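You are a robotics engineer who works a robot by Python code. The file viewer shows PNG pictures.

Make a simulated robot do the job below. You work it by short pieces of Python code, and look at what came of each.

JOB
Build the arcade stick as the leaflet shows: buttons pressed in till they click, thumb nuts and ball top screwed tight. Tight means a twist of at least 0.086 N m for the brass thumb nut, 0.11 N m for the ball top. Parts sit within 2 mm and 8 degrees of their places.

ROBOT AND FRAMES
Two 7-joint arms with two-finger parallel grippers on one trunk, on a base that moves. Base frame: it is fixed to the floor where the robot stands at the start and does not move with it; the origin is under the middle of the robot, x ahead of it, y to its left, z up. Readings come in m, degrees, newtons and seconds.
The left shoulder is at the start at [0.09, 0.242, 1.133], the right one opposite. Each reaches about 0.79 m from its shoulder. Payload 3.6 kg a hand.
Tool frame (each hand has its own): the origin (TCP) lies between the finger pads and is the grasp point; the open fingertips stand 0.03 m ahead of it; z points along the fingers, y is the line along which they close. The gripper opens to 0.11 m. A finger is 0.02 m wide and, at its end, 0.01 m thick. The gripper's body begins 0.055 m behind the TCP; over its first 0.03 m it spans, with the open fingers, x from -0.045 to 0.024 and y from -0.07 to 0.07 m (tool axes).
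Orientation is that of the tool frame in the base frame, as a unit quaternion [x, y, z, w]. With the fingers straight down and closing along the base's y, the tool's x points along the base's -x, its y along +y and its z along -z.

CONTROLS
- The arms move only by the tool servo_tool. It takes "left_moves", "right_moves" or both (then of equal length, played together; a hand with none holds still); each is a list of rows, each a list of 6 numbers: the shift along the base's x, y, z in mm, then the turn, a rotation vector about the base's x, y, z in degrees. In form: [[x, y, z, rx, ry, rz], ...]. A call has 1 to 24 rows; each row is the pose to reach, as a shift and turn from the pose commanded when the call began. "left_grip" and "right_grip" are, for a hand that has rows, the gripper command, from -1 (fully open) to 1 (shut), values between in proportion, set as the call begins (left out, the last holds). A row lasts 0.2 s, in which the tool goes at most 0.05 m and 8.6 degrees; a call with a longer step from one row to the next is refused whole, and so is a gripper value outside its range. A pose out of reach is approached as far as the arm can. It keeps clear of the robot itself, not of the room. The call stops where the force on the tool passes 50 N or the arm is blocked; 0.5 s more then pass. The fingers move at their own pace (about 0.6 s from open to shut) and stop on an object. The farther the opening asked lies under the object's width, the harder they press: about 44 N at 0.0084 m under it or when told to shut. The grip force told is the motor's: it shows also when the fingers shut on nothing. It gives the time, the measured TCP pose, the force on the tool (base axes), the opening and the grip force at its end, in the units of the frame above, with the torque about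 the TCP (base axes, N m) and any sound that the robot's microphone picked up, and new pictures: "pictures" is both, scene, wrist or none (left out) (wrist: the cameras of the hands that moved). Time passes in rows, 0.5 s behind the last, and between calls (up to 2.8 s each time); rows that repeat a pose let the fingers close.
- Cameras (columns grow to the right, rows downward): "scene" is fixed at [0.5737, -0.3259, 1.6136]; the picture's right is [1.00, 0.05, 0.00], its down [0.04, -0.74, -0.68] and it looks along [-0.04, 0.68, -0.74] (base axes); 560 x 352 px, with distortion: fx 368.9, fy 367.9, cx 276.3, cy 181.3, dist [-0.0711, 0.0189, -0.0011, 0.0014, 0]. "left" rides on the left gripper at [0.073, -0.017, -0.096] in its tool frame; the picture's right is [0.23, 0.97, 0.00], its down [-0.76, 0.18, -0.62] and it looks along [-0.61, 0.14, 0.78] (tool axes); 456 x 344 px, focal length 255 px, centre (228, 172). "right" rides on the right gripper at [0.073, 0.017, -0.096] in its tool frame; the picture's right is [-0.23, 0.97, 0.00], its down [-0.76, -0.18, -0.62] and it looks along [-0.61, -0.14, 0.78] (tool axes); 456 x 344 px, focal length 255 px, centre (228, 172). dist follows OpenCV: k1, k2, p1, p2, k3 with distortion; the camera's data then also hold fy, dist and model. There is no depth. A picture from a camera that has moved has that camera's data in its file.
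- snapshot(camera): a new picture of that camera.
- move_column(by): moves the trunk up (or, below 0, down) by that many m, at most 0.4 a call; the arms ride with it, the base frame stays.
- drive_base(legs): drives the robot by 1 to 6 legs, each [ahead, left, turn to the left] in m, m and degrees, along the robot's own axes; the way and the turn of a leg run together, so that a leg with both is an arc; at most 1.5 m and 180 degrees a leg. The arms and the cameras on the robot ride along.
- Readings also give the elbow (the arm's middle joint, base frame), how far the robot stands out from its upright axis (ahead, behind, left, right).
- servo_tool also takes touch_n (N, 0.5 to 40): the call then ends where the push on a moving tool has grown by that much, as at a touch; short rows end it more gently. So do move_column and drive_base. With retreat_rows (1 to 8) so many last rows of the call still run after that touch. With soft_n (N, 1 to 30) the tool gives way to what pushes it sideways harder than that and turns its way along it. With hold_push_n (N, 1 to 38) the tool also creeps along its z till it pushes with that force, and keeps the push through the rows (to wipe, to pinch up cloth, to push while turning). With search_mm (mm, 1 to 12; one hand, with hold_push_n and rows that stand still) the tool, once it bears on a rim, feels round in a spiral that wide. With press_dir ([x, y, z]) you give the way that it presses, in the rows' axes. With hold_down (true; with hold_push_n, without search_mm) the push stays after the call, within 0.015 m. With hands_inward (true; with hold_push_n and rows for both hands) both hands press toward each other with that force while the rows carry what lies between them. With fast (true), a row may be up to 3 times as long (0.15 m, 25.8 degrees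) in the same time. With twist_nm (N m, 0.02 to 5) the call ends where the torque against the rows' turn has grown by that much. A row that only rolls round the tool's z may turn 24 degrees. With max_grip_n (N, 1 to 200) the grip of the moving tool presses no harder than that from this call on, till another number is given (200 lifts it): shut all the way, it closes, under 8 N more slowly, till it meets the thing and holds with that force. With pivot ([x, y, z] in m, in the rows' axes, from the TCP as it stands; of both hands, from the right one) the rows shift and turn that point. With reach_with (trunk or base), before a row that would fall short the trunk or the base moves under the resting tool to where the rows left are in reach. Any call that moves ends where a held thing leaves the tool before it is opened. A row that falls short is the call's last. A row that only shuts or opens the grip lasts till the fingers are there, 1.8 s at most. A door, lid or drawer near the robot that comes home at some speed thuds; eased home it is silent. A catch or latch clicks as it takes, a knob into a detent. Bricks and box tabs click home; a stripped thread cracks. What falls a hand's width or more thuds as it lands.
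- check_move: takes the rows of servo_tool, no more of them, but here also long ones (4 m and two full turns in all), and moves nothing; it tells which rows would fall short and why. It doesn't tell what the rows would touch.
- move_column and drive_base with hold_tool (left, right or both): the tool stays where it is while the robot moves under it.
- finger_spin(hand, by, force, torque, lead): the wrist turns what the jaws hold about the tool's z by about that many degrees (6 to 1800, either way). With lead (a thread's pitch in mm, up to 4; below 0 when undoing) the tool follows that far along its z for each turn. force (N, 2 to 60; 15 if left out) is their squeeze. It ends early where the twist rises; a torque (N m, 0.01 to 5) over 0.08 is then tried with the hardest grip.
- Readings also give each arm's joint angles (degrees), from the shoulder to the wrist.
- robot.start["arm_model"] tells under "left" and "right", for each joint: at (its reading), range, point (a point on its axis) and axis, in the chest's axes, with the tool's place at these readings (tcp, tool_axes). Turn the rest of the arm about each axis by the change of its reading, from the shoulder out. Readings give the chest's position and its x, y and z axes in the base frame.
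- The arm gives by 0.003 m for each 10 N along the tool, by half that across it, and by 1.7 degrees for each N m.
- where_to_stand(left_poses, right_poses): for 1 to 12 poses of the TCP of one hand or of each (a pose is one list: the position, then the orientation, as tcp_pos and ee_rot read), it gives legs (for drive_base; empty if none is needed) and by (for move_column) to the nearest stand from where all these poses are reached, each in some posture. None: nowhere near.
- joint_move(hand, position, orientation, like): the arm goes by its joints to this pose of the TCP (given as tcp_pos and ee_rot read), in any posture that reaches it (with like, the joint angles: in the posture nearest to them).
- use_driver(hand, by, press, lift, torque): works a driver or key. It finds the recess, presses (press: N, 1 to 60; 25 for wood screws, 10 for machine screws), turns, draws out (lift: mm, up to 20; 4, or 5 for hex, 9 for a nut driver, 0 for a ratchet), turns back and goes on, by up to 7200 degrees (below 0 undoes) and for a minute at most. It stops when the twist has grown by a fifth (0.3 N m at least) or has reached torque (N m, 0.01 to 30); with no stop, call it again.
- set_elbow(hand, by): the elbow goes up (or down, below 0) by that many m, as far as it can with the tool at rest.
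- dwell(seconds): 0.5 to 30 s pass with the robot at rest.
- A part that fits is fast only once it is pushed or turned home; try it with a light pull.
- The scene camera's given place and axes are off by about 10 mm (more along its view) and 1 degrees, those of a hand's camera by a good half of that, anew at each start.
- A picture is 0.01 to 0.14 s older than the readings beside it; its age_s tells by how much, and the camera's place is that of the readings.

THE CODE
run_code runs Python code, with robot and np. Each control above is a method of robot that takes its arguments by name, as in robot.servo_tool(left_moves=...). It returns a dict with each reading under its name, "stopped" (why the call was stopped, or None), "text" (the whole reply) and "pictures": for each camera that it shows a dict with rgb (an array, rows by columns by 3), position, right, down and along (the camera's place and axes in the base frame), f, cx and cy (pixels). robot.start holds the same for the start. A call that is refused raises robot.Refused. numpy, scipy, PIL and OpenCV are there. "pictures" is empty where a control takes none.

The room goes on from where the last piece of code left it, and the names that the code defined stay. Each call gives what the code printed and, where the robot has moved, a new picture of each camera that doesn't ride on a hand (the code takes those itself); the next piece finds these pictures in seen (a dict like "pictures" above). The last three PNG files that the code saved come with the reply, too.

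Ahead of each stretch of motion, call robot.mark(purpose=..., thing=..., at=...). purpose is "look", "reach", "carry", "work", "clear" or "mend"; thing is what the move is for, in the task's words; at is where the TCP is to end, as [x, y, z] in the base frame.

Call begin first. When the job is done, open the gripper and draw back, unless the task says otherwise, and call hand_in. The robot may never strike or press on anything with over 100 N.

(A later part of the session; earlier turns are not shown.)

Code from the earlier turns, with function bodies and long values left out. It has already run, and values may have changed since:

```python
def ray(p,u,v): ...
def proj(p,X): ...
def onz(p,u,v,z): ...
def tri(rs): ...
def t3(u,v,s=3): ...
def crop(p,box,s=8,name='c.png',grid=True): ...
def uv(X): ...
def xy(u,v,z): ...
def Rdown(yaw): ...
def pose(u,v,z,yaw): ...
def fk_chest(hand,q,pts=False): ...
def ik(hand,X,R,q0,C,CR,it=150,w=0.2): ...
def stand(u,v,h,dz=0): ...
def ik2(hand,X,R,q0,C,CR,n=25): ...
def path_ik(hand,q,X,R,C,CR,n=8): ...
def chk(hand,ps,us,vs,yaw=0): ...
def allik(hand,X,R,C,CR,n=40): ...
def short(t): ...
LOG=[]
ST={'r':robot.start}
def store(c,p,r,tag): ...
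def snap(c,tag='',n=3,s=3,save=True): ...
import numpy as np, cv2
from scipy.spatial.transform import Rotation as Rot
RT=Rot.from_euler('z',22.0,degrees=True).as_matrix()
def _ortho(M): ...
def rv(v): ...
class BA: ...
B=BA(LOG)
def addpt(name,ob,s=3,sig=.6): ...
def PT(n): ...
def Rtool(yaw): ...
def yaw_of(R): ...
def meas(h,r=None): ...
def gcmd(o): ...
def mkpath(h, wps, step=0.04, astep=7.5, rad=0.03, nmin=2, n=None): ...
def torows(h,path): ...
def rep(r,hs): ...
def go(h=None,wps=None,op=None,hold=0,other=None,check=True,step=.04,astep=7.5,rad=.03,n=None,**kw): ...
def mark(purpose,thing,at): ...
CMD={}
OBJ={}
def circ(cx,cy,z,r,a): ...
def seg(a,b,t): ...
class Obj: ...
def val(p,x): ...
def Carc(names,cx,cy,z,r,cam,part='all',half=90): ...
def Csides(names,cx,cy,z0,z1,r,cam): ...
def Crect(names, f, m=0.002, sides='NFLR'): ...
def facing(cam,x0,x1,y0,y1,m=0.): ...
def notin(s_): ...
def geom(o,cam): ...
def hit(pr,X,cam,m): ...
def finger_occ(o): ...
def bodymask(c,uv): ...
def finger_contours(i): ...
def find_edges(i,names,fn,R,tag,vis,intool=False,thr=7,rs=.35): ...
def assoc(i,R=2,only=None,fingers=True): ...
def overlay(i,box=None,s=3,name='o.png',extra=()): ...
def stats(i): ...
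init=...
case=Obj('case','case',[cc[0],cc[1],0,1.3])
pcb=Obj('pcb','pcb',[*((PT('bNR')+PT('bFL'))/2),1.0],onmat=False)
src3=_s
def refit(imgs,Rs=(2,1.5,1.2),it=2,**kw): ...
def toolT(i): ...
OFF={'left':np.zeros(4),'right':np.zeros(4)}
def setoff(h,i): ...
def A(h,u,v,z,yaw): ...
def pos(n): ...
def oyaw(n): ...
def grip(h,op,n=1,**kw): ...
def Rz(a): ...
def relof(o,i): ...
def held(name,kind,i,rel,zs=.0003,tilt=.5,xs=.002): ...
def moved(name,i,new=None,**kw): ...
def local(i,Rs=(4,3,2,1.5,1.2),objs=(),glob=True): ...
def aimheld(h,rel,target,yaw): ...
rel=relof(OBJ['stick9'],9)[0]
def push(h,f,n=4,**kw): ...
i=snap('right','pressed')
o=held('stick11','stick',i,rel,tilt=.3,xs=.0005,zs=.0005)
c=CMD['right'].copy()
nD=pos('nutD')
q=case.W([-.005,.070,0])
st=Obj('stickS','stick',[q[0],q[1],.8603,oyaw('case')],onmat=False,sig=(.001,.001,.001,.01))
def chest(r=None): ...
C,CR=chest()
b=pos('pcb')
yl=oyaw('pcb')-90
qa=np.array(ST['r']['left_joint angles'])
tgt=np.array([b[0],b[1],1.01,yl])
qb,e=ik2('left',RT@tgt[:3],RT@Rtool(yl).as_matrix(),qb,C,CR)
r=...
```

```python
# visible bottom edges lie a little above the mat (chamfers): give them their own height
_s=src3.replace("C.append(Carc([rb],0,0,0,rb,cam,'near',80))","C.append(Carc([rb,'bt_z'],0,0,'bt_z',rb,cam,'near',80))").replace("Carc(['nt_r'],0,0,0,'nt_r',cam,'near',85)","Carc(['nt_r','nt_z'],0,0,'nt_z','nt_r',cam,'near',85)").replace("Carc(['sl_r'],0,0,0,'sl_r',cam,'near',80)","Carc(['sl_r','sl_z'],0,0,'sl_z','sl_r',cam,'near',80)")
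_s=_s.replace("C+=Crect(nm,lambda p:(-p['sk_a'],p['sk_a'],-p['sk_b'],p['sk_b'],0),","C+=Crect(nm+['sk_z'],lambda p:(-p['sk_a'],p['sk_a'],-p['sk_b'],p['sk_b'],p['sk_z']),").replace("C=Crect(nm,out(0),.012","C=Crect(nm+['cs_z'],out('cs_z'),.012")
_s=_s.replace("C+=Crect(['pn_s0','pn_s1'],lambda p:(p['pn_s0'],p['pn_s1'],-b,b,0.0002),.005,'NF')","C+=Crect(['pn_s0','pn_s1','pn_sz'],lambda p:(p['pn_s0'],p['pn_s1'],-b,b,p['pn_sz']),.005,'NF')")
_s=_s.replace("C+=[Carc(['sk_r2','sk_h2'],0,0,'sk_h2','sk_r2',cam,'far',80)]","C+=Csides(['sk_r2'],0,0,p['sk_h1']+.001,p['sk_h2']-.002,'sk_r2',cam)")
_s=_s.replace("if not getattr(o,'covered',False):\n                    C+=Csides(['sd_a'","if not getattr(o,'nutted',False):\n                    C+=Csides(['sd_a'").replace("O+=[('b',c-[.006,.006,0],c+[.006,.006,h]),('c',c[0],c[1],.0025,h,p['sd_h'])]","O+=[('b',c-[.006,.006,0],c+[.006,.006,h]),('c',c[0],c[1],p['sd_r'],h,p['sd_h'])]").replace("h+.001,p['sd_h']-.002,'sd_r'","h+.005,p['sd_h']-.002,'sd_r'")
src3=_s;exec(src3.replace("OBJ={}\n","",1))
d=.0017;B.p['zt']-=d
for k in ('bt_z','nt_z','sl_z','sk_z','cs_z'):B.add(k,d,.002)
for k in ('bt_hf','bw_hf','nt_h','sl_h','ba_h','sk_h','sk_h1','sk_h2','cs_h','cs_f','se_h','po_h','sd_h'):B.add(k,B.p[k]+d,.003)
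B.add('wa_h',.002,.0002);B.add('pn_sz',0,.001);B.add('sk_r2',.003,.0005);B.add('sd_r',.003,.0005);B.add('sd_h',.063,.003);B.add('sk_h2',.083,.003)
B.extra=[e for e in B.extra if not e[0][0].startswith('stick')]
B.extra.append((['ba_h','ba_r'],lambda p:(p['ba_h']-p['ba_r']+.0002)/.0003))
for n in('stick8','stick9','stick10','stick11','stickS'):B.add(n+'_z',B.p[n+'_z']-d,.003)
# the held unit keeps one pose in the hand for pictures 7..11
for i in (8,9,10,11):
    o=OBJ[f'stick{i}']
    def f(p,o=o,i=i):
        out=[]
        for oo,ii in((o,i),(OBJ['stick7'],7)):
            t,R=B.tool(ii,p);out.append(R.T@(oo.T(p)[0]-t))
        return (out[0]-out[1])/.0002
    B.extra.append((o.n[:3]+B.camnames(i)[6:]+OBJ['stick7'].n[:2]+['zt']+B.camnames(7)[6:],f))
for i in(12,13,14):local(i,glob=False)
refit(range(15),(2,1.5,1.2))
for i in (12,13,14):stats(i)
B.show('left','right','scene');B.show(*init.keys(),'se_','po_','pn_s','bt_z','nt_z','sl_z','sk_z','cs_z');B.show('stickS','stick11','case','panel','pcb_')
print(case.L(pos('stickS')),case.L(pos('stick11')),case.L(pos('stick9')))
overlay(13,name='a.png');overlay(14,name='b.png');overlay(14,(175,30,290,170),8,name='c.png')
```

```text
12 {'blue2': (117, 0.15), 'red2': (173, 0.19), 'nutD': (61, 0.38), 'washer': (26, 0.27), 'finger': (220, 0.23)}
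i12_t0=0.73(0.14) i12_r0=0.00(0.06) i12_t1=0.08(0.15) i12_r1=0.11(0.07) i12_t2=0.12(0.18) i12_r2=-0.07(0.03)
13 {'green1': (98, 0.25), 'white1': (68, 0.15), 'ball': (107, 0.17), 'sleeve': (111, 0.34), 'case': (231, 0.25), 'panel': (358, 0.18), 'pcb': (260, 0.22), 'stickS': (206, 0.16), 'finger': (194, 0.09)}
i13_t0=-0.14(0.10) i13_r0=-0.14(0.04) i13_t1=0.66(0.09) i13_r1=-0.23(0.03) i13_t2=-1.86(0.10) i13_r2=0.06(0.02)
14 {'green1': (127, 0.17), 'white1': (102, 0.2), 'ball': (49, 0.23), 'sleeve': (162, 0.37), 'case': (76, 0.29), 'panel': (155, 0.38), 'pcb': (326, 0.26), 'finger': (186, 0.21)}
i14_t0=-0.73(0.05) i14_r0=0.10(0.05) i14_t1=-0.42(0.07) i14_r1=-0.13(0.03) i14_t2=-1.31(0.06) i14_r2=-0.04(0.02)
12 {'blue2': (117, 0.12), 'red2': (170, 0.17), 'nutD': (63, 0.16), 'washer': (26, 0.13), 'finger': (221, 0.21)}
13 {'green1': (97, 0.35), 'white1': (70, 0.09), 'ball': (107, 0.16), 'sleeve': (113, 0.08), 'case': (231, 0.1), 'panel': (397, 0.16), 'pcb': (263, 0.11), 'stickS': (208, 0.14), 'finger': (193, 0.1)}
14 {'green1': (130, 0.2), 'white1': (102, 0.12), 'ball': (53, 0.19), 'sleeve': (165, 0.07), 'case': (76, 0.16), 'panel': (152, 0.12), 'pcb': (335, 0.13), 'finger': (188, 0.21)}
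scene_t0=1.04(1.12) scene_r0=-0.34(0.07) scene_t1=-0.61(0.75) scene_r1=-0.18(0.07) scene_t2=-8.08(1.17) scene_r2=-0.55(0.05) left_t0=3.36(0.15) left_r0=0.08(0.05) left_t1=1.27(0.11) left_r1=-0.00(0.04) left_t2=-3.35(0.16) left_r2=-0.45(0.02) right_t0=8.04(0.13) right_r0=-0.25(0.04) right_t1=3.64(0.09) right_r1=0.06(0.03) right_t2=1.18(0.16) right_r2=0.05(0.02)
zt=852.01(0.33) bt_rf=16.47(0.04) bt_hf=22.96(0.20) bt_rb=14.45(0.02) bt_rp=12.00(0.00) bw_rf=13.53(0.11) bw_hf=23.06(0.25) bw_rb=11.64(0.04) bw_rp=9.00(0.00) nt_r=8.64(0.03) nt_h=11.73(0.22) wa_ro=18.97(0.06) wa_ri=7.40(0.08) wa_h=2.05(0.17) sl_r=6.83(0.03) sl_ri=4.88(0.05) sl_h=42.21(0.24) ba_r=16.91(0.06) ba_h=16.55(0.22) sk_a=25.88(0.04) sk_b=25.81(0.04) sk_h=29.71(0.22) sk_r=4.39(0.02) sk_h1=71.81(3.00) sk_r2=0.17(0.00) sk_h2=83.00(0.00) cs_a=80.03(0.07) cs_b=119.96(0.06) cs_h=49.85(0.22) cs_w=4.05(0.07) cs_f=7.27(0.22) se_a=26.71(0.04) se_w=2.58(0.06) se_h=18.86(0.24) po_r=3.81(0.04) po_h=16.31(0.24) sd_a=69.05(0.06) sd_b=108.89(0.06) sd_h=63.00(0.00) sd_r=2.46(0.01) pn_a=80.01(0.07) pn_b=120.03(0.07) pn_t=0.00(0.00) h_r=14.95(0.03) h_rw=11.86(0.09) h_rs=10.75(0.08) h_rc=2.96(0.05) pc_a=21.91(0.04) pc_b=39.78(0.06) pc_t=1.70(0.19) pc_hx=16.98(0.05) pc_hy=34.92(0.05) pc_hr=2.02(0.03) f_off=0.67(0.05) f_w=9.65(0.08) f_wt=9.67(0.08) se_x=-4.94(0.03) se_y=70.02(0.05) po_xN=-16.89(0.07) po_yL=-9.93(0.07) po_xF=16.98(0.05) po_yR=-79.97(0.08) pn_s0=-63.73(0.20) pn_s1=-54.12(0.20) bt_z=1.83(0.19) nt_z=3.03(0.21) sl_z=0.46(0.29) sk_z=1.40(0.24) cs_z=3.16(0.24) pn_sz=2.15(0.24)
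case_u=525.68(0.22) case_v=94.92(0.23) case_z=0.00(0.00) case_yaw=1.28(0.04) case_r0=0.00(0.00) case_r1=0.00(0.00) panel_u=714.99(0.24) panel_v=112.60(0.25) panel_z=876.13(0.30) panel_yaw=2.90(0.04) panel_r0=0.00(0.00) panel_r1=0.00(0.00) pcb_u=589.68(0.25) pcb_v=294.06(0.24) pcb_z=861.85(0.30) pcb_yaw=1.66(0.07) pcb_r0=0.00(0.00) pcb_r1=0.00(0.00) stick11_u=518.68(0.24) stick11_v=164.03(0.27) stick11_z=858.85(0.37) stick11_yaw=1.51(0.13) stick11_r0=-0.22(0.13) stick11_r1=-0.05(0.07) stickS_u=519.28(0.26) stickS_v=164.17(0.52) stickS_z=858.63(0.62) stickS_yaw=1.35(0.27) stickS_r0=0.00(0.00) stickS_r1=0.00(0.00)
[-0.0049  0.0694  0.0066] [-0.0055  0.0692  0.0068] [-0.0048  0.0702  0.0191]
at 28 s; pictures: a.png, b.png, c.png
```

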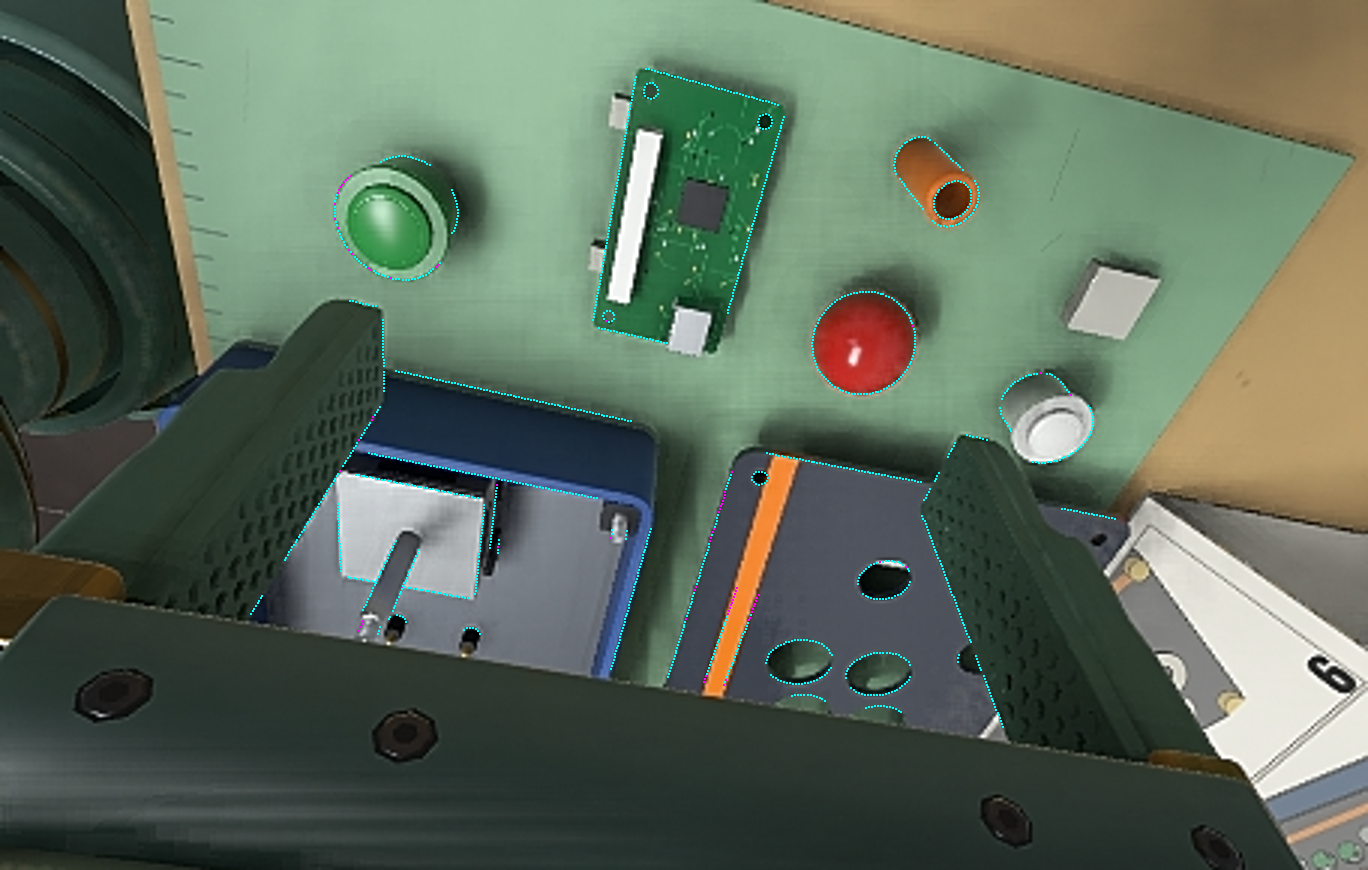

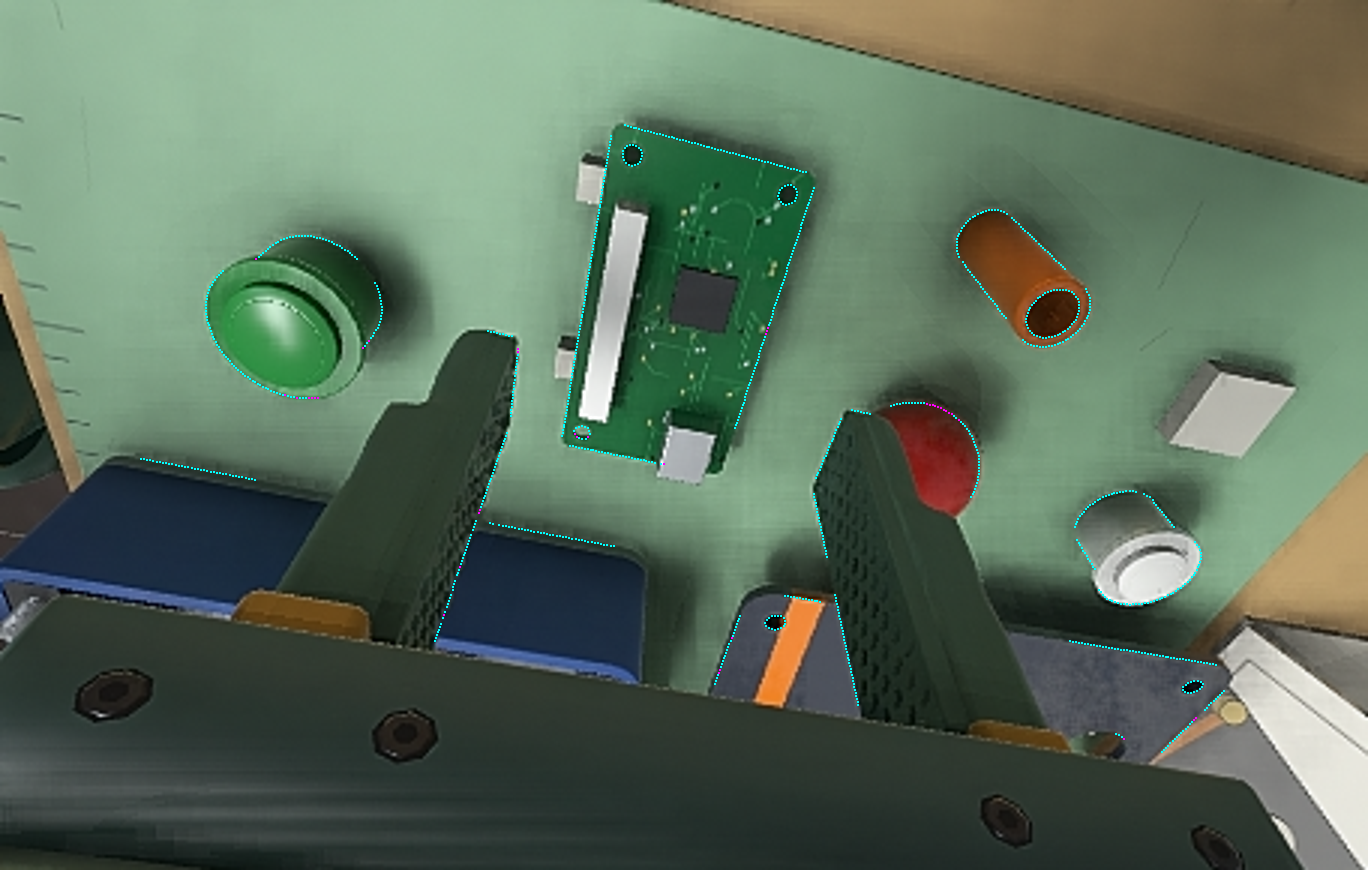

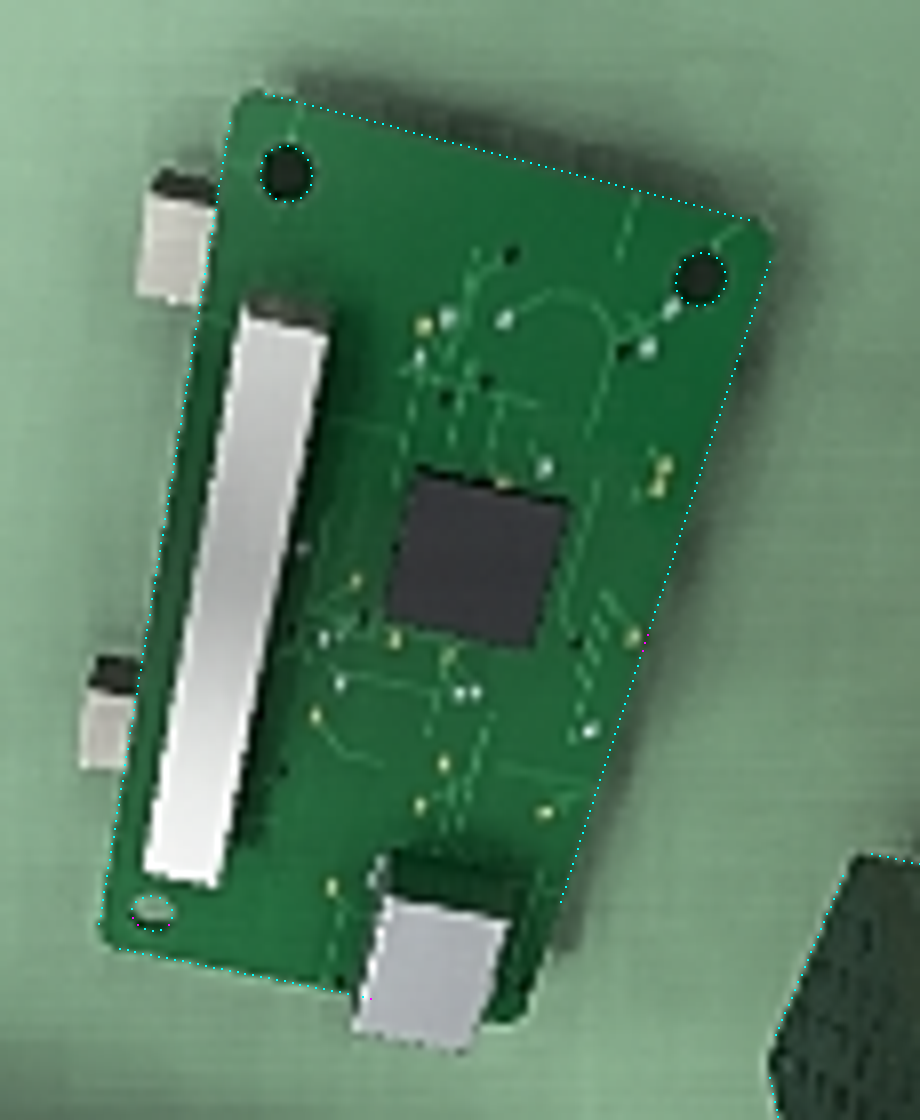

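```python
print([pcb.L(B.onz(14,*q,.860)) for q in [(191.5,67),(185.5,115.5)]])
setoff('left',14);b=pos('pcb')
go('left',[A('left',b[0],b[1],b[2]+.025,oyaw('pcb')-90)],step=.025)
grip('left',0,max_grip_n=20)
i=snap('left','pcb gripped');LOG[i]['free']=False
o=moved('pcb',i,'pcb15',sig=(.002,.002,.0002,.02));o.last=i
local(i,objs=['pcb15']);rel,tl=relof(o,i);print(rel,tl);setoff('left',i)
overlay(i,name='a.png')
```

```text
[array([-0.0272,  0.0222, -0.0018]), array([-0.0265, -0.0132, -0.0018])]
tool [  0.5904   0.2946   0.9344 -88.3995] off [ 0.0008  0.0003 -0.0006  0.1852]
left: meas [0.5894 0.2941 0.8872] yaw -88.5 tilt [ 0.2 -0. ] cmd [  0.5889   0.2937   0.8875 -88.5207] F [-0.6 -0.1  0.4] M [-0.01  0.    0.06] open 0.0616 gf 0.0 q [ 99  56 -98 119 114 -98   5]
 t 29.2 stopped: None | left joints allow a turn about the tool's z of: [180.0, -170.0]
left: meas [0.5893 0.2937 0.8877] yaw -88.3 tilt [0. 0.] cmd [  0.5889   0.2937   0.8875 -88.5207] F [0.3 1.4 1.1] M [ 0.03  0.01 -0.03] open 0.043 gf 17.0 q [ 99  56 -98 119 114 -98   6]
 t 30.7 stopped: None | left joints allow a turn about the tool's z of: [180.0, -170.0]
pic 15 left pcb gripped
15 {'green1': (166, 0.15), 'white1': (107, 0.21), 'ball': (63, 0.23), 'sleeve': (231, 0.1), 'case': (23, 0.17), 'pcb15': (299, 0.14)}
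pcb15_u=588.94(0.24) pcb15_v=293.80(0.24) pcb15_z=861.85(0.17) pcb15_yaw=1.74(0.10) pcb15_r0=0.00(0.00) pcb15_r1=0.00(0.00) i15_t0=-0.12(0.24) i15_r0=-0.03(0.06) i15_t1=0.57(0.23) i15_r1=-0.06(0.05) i15_t2=-1.14(0.18) i15_r2=-0.03(0.04)
[ 0.0002 -0.0001 -0.0256 90.1089] [-0.0291  0.048 ]
tool [  0.589    0.294    0.8875 -88.37  ] off [0.0001 0.0003 0.     0.1507]
at 31 s; pictures: scene, left_15.png, a.png
```

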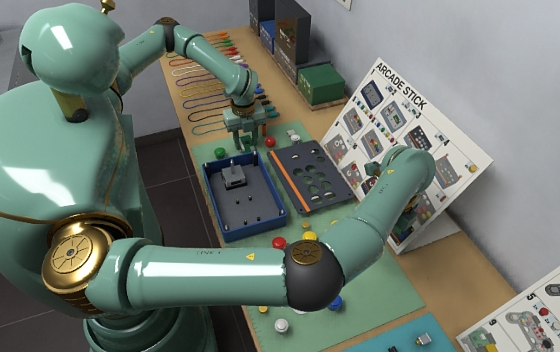

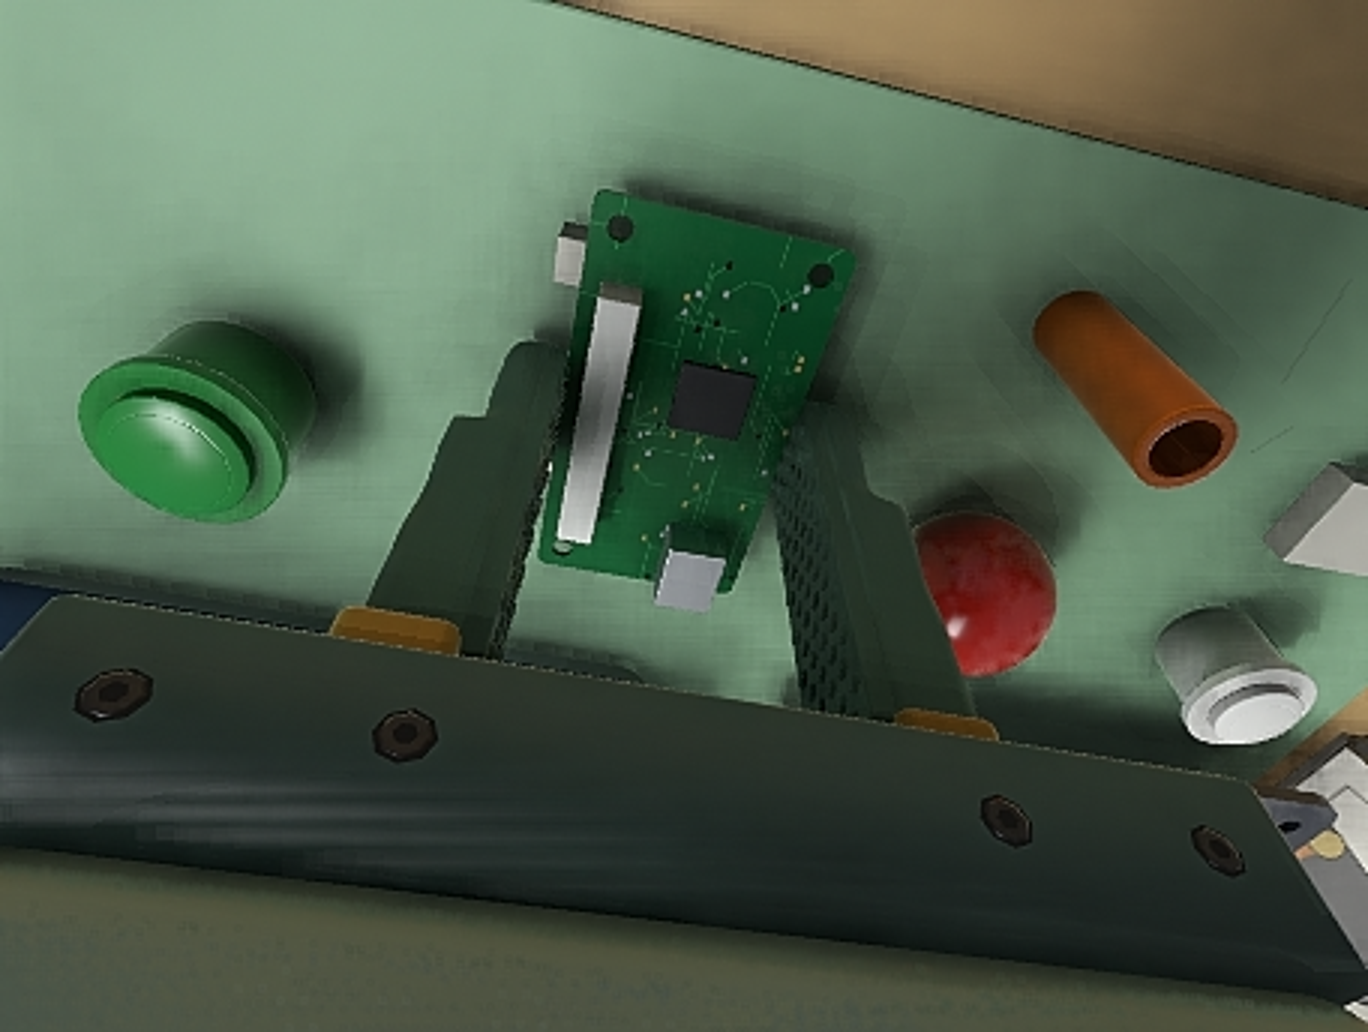

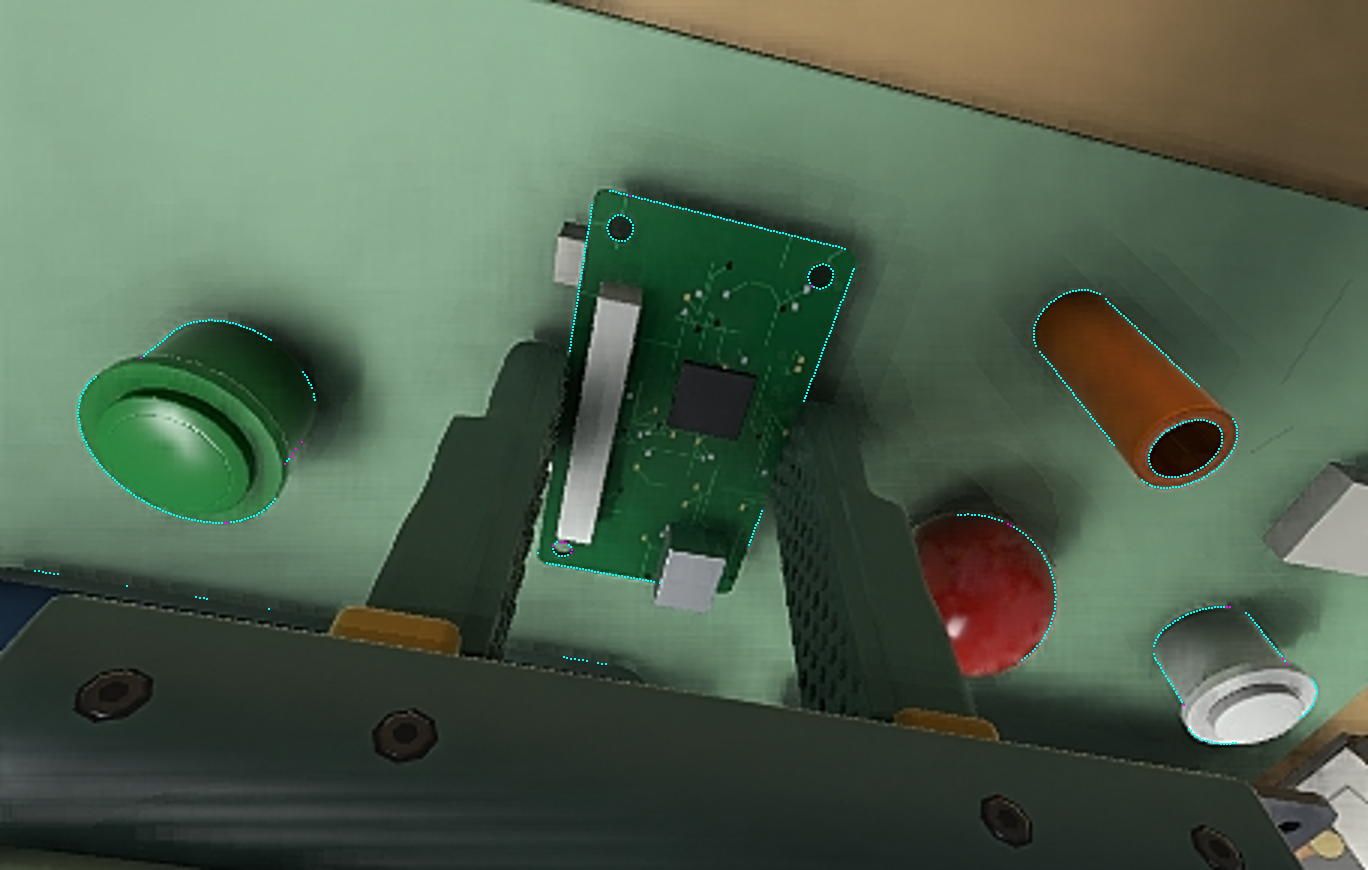

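```python
pseat=case.W([0,-.045,B.p['po_h']+.0017]);tg=aimheld('left',rel,pseat,oyaw('case'));print(tg)
mark('carry','circuit board',tg);c=CMD['left'].copy()
go('left',[(c[0],c[1],.998,c[3]),(tg[0],tg[1],.998,tg[3]),tg+[0,0,.012,0]],rad=.05)
i=snap('left','pcb over pins')
o=held('pcb16','pcb',i,rel,tilt=.5,xs=.0005)
local(i,objs=['pcb16']);print(relof(o,i));setoff('left',i)
print('pcb in case frame',case.L(o.T()[0]),oyaw('pcb16')-oyaw('case'))
overlay(i,name='a.png');overlay(i,(170,30,310,210),7,name='b.png')
```

```text
[  0.5267   0.0498   0.8957 -88.981 ]
left: meas [0.5275 0.0499 0.908 ] yaw -88.6 tilt [0.  0.2] cmd [  0.5267   0.0498   0.9077 -88.981 ] F [0.4 0.2 1. ] M [-0.   -0.01 -0.03] open 0.043 gf 17.2 q [ 107   13 -102  114  119  -93   40]
 t 33.7 stopped: None | left joints allow a turn about the tool's z of: [240.0, -190.0]
pic 16 left pcb over pins
16 {'case': (207, 0.14), 'panel': (267, 0.12), 'pcb16': (299, 0.14)}
i16_t0=-0.70(0.21) i16_r0=-0.03(0.06) i16_t1=1.26(0.23) i16_r1=-0.07(0.05) i16_t2=-1.53(0.19) i16_r2=-0.11(0.05) pcb16_u=526.90(0.21) pcb16_v=50.44(0.25) pcb16_z=881.14(0.24) pcb16_yaw=1.24(0.10) pcb16_r0=-0.18(0.17) pcb16_r1=-0.12(0.33)
(array([ 0.0002, -0.0001, -0.0257, 89.9763]), array([-0.2609,  0.0367]))
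tool [  0.527    0.0506   0.9069 -88.7386] off [ 0.0003  0.0008 -0.0009  0.2424]
pcb in case frame [ 0.0001 -0.0444  0.029 ] -0.06281186182414311
at 34 s; pictures: scene, left_16.png, a.png, b.png
```

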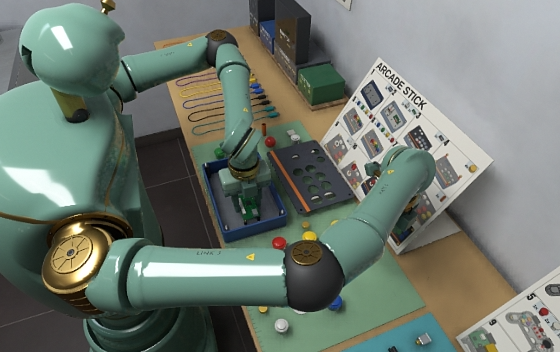

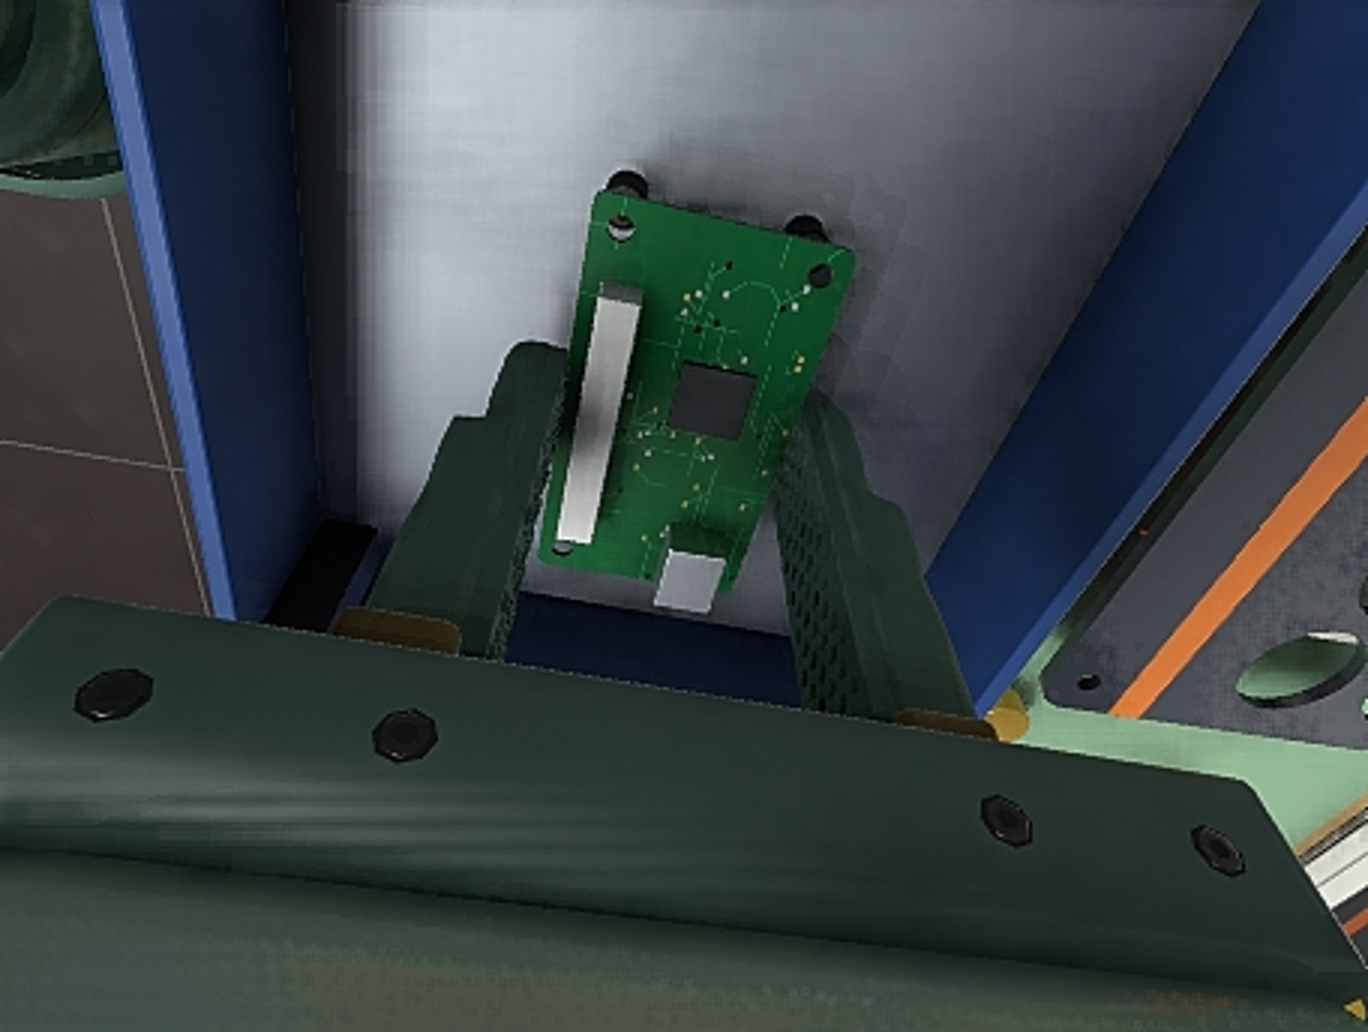

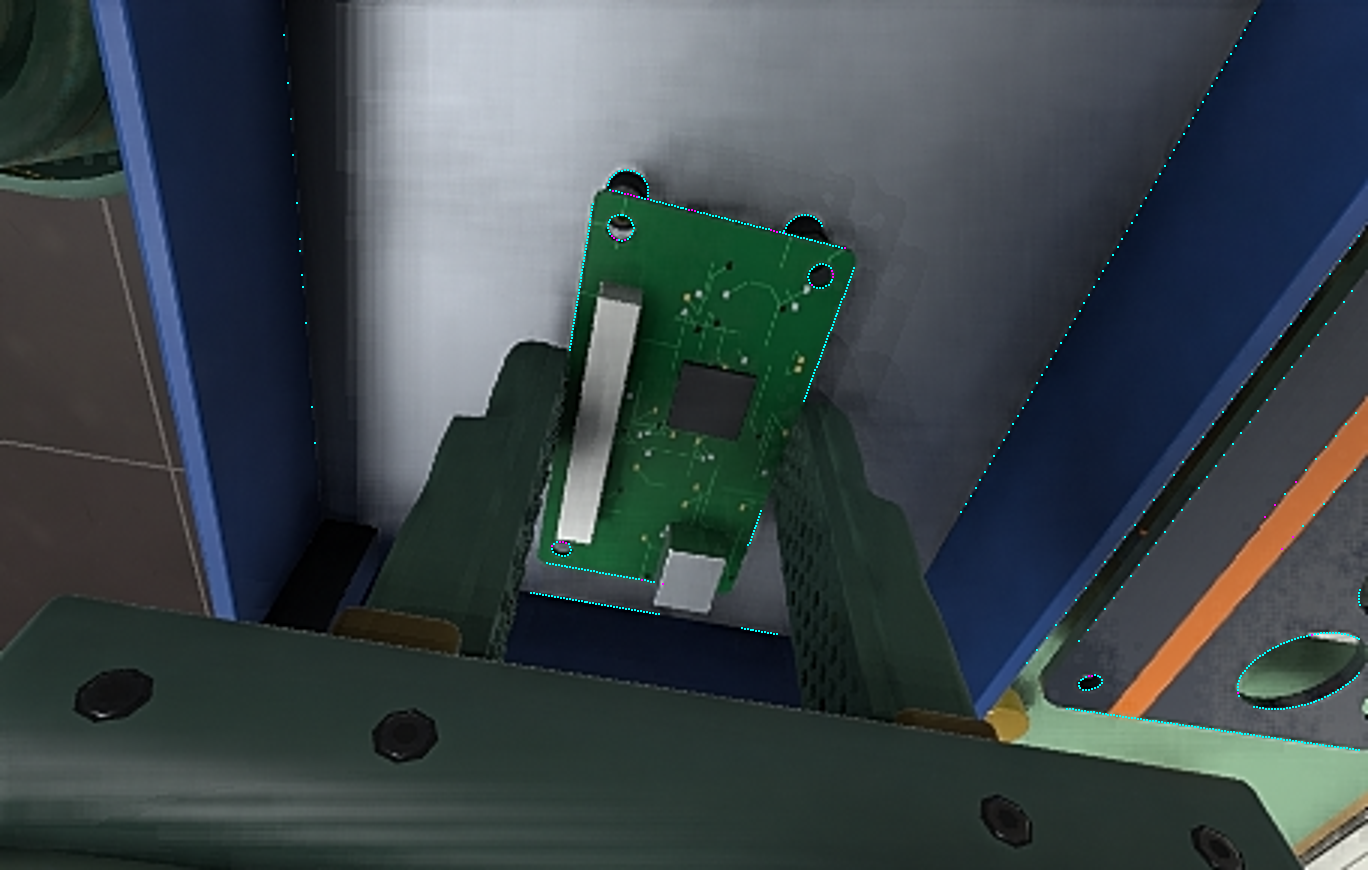

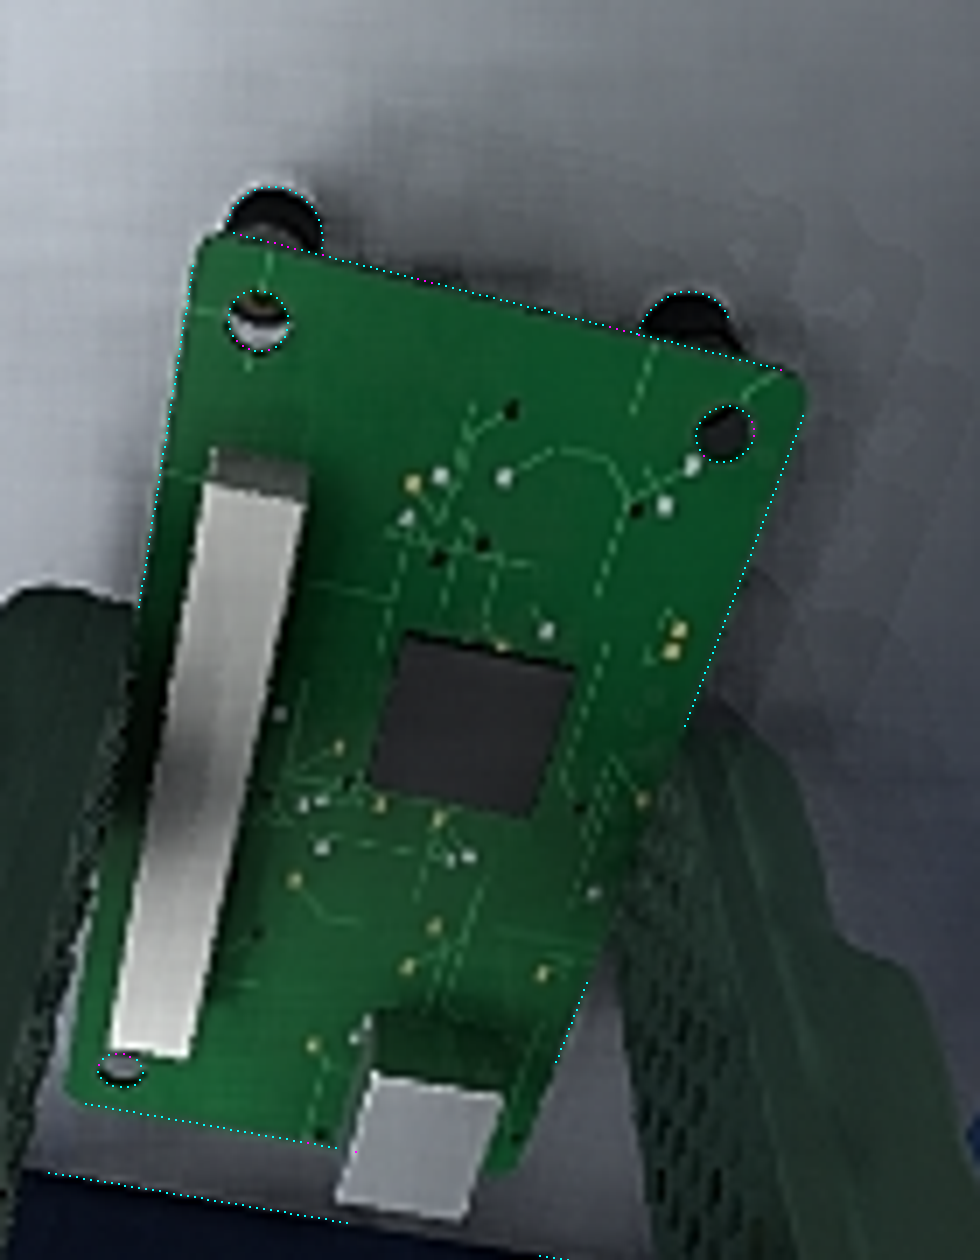

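```python
rel=relof(o,16)[0]
pseat=case.W([0,-.045,B.p['po_h']+.0017]);tg=aimheld('left',rel,pseat,oyaw('case'));print(tg,tg-CMD['left'])
go('left',[tg+[0,0,.0095,0],tg+[0,0,-.003,0]],step=.003,rad=.0005,touch_n=5)
i=snap('left','pcb down')
o=held('pcb17','pcb',i,rel,tilt=.7,xs=.0005,zs=.0005)
local(i,objs=['pcb17']);print(relof(o,i));setoff('left',i)
print('pcb in case frame',case.L(o.T()[0]),oyaw('pcb17')-oyaw('case'))
crop(LOG[i],(170,30,310,210),7,name='b.png')
```

```text
[  0.5266   0.0493   0.8968 -88.9183] [-0.0001 -0.0006 -0.011   0.0627]
left: meas [0.5275 0.049  0.9001] yaw -88.7 tilt [0.  0.2] cmd [  0.5275   0.049    0.9001 -88.7445] F [-0.3  0.1  0.5] M [0.02 0.   0.02] open 0.043 gf 17.6 q [ 106   12 -103  113  117  -93   40]
 t 35.4 stopped: stopped in row 6 (left hand): the force on the tool changed by as much as was asked; the commanded pose now lies on the row's line, as far along as the tool got | left joints allow a turn about the tool's z of: [240.0, -190.0] | stopped in row 6 (left hand): the force on the tool changed by as much as was asked; the commanded pose now lies on the row's line, as far along as the tool got
pic 17 left pcb down
17 {'case': (235, 0.14), 'panel': (235, 0.14), 'pcb17': (231, 0.13)}
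i17_t0=0.43(0.20) i17_r0=-0.05(0.06) i17_t1=0.39(0.21) i17_r1=-0.06(0.05) i17_t2=-0.77(0.18) i17_r2=-0.08(0.04) pcb17_u=527.14(0.21) pcb17_v=49.07(0.24) pcb17_z=874.10(0.27) pcb17_yaw=1.35(0.15) pcb17_r0=0.03(0.21) pcb17_r1=0.38(0.46)
(array([ 0.0001, -0.    , -0.0256, 90.1431]), array([-0.0469,  0.5419]))
tool [  0.5271   0.0492   0.8997 -88.7945] off [-0.0003  0.0002 -0.0004 -0.0501]
pcb in case frame [ 0.0004 -0.0457  0.0219] 0.03409424724343757
at 35 s; pictures: scene, left_17.png, b.png
```

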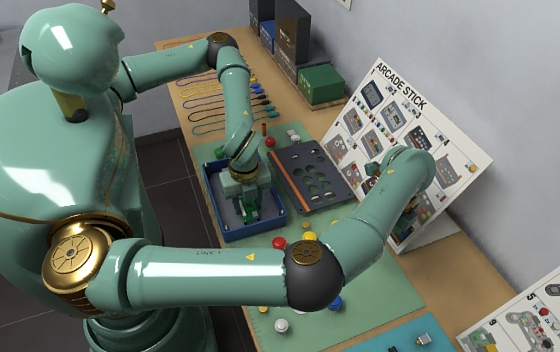

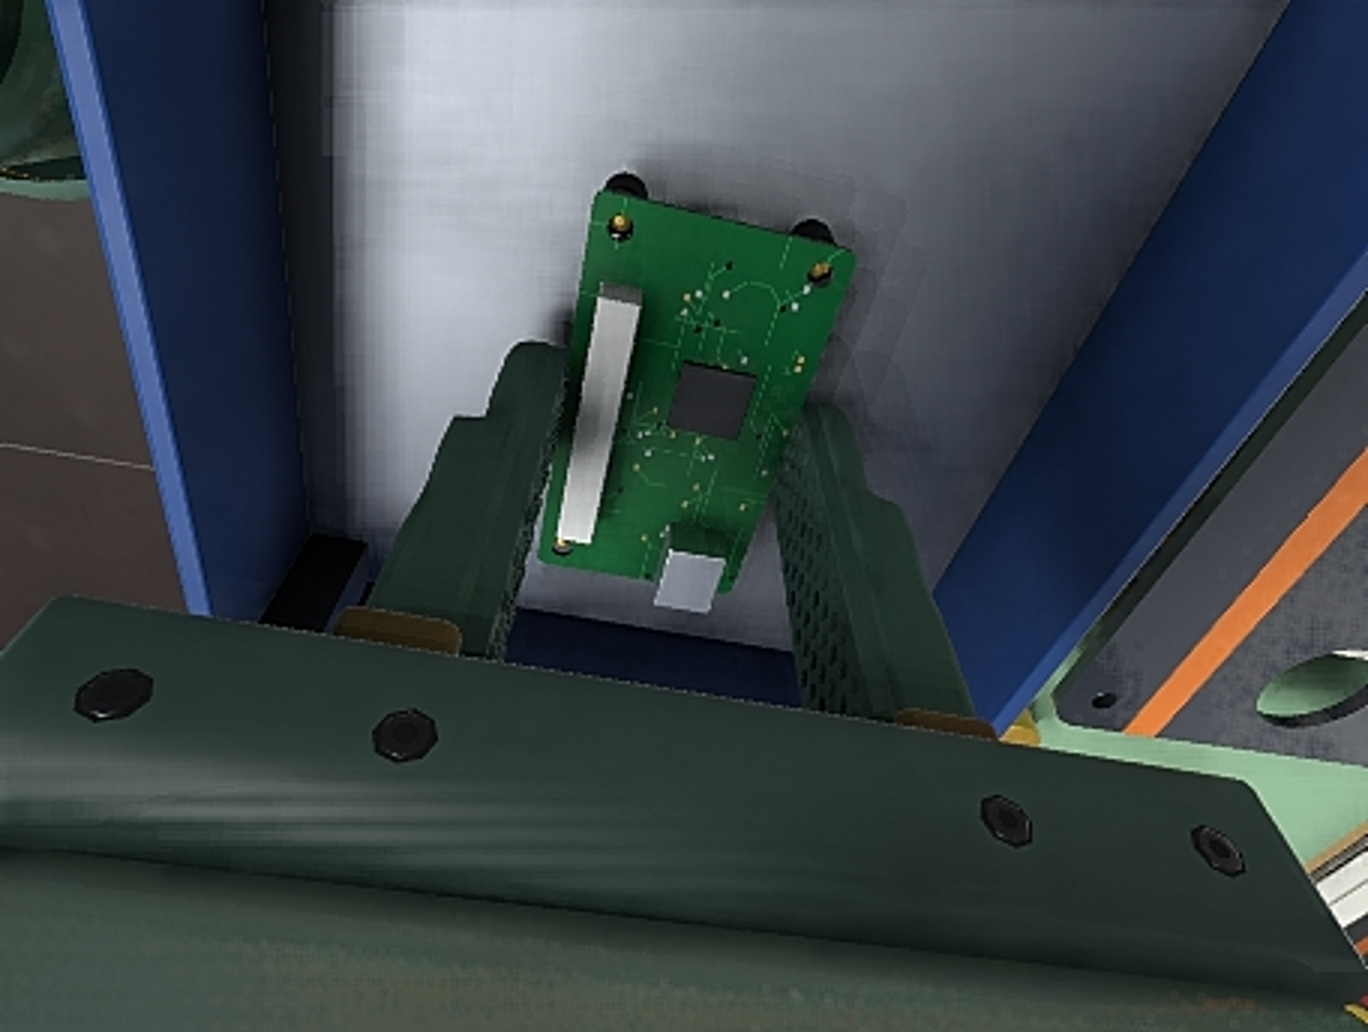

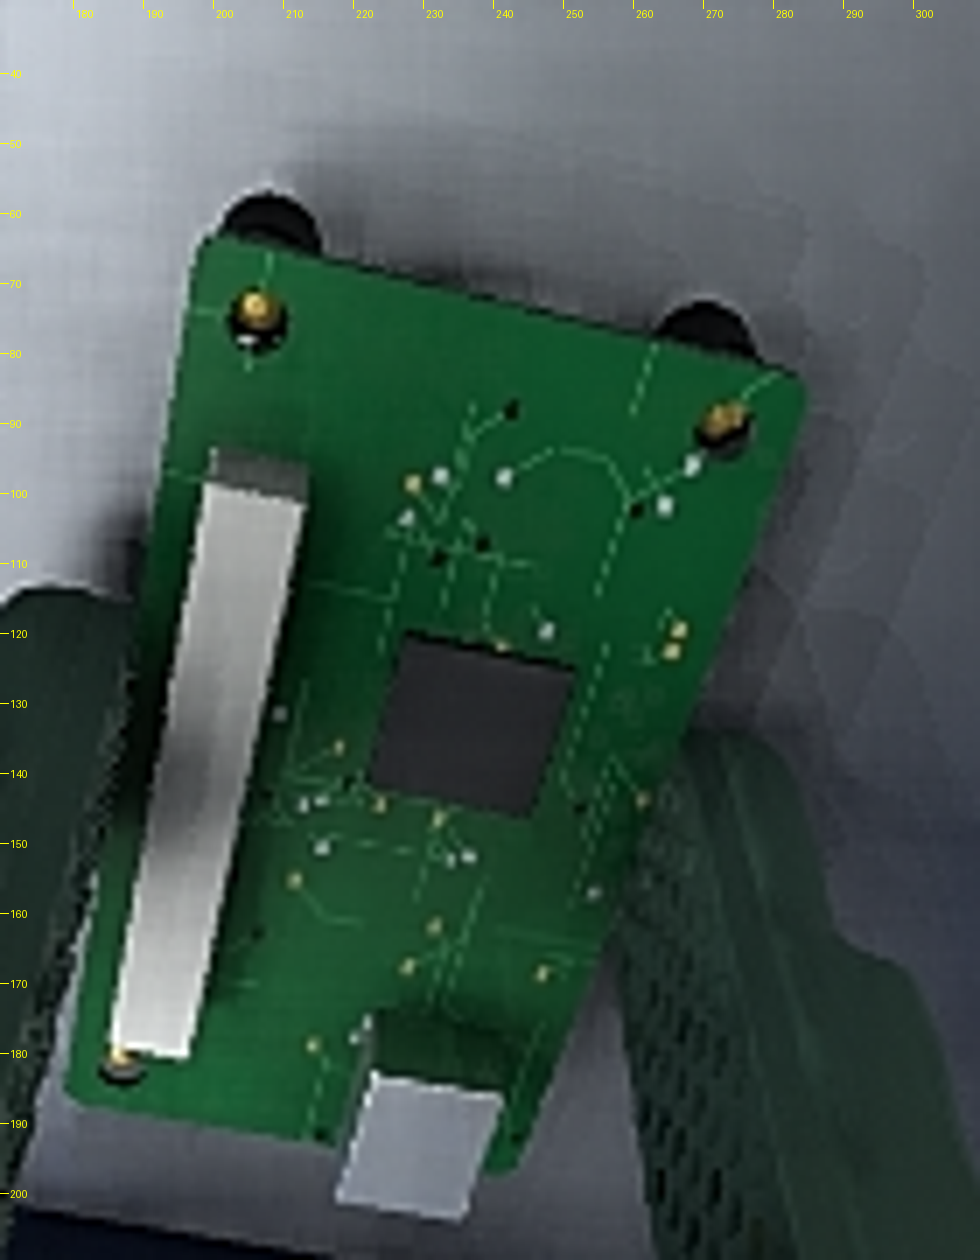

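```python
def nudge(h,du,dv,dz,dyaw=0,then=None,**kw):
    c=CMD[h].copy();w=[c+[du,dv,dz,dyaw]]
    if then is not None:w.append(w[0]+[0,0,then,0])
    rows=[w[0]]
    if then is not None:
        n=int(np.ceil(abs(then)/kw.pop('st',.002)));rows+=[w[0]+[0,0,then*(k+1)/n,0] for k in range(n)]
    r=robot.servo_tool(**{h+'_moves':torows(h,np.array(rows))},**kw);ST['r']=r
    if r['stopped']: CMD[h]=np.r_[rows[-1][:2],meas(h,r)[0][2]-OFF[h][2],rows[-1][3]]
    else: CMD[h]=rows[-1].copy()
    rep(r,[h]);return r
nudge('left',-.0004,.0007,.0002,0,then=-.007,touch_n=5)
i=snap('left','pcb down')
o=held('pcb18','pcb',i,rel,tilt=.5,xs=.0005,zs=.0005)
local(i,objs=['pcb18']);print(relof(o,i));setoff('left',i)
print('pcb in case frame',case.L(o.T()[0]),oyaw('pcb18')-oyaw('case'))
crop(LOG[i],(170,30,310,210),7,name='b.png')
```

```text
left: meas [0.5263 0.0503 0.8965] yaw -88.6 tilt [0.  0.2] cmd [  0.5271   0.0497   0.8969 -88.7445] F [ 0.5 -0.3  0.2] M [-0.01  0.03  0.  ] open 0.043 gf 17.0 q [ 106   12 -103  113  117  -92   40]
 t 37.2 stopped: stopped in row 5 (left hand): the force on the tool changed by as much as was asked; the commanded pose now lies on the row's line, as far along as the tool got | left joints allow a turn about the tool's z of: [240.0, -190.0] | stopped in row 5 (left hand): the force on the tool changed by as much as was asked; the commanded pose now lies on the row's line, as far along as the tool got
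pic 18 left pcb down
18 {'case': (219, 0.14), 'panel': (202, 0.13), 'pcb18': (222, 0.12)}
i18_t0=0.04(0.20) i18_r0=-0.00(0.06) i18_t1=0.36(0.21) i18_r1=-0.08(0.04) i18_t2=-1.49(0.18) i18_r2=-0.07(0.04) pcb18_u=526.43(0.21) pcb18_v=50.00(0.24) pcb18_z=870.19(0.26) pcb18_yaw=1.28(0.15) pcb18_r0=-0.15(0.20) pcb18_r1=0.08(0.40)
(array([ 0.0001, -0.0001, -0.0257, 90.0202]), array([-0.2587,  0.1954]))
tool [  0.5265   0.0501   0.8958 -88.7444] off [-0.0006  0.0004 -0.0011  0.    ]
pcb in case frame [-0.0003 -0.0448  0.0179] -0.05225563861032678
at 37 s; pictures: scene, left_18.png, b.png
```

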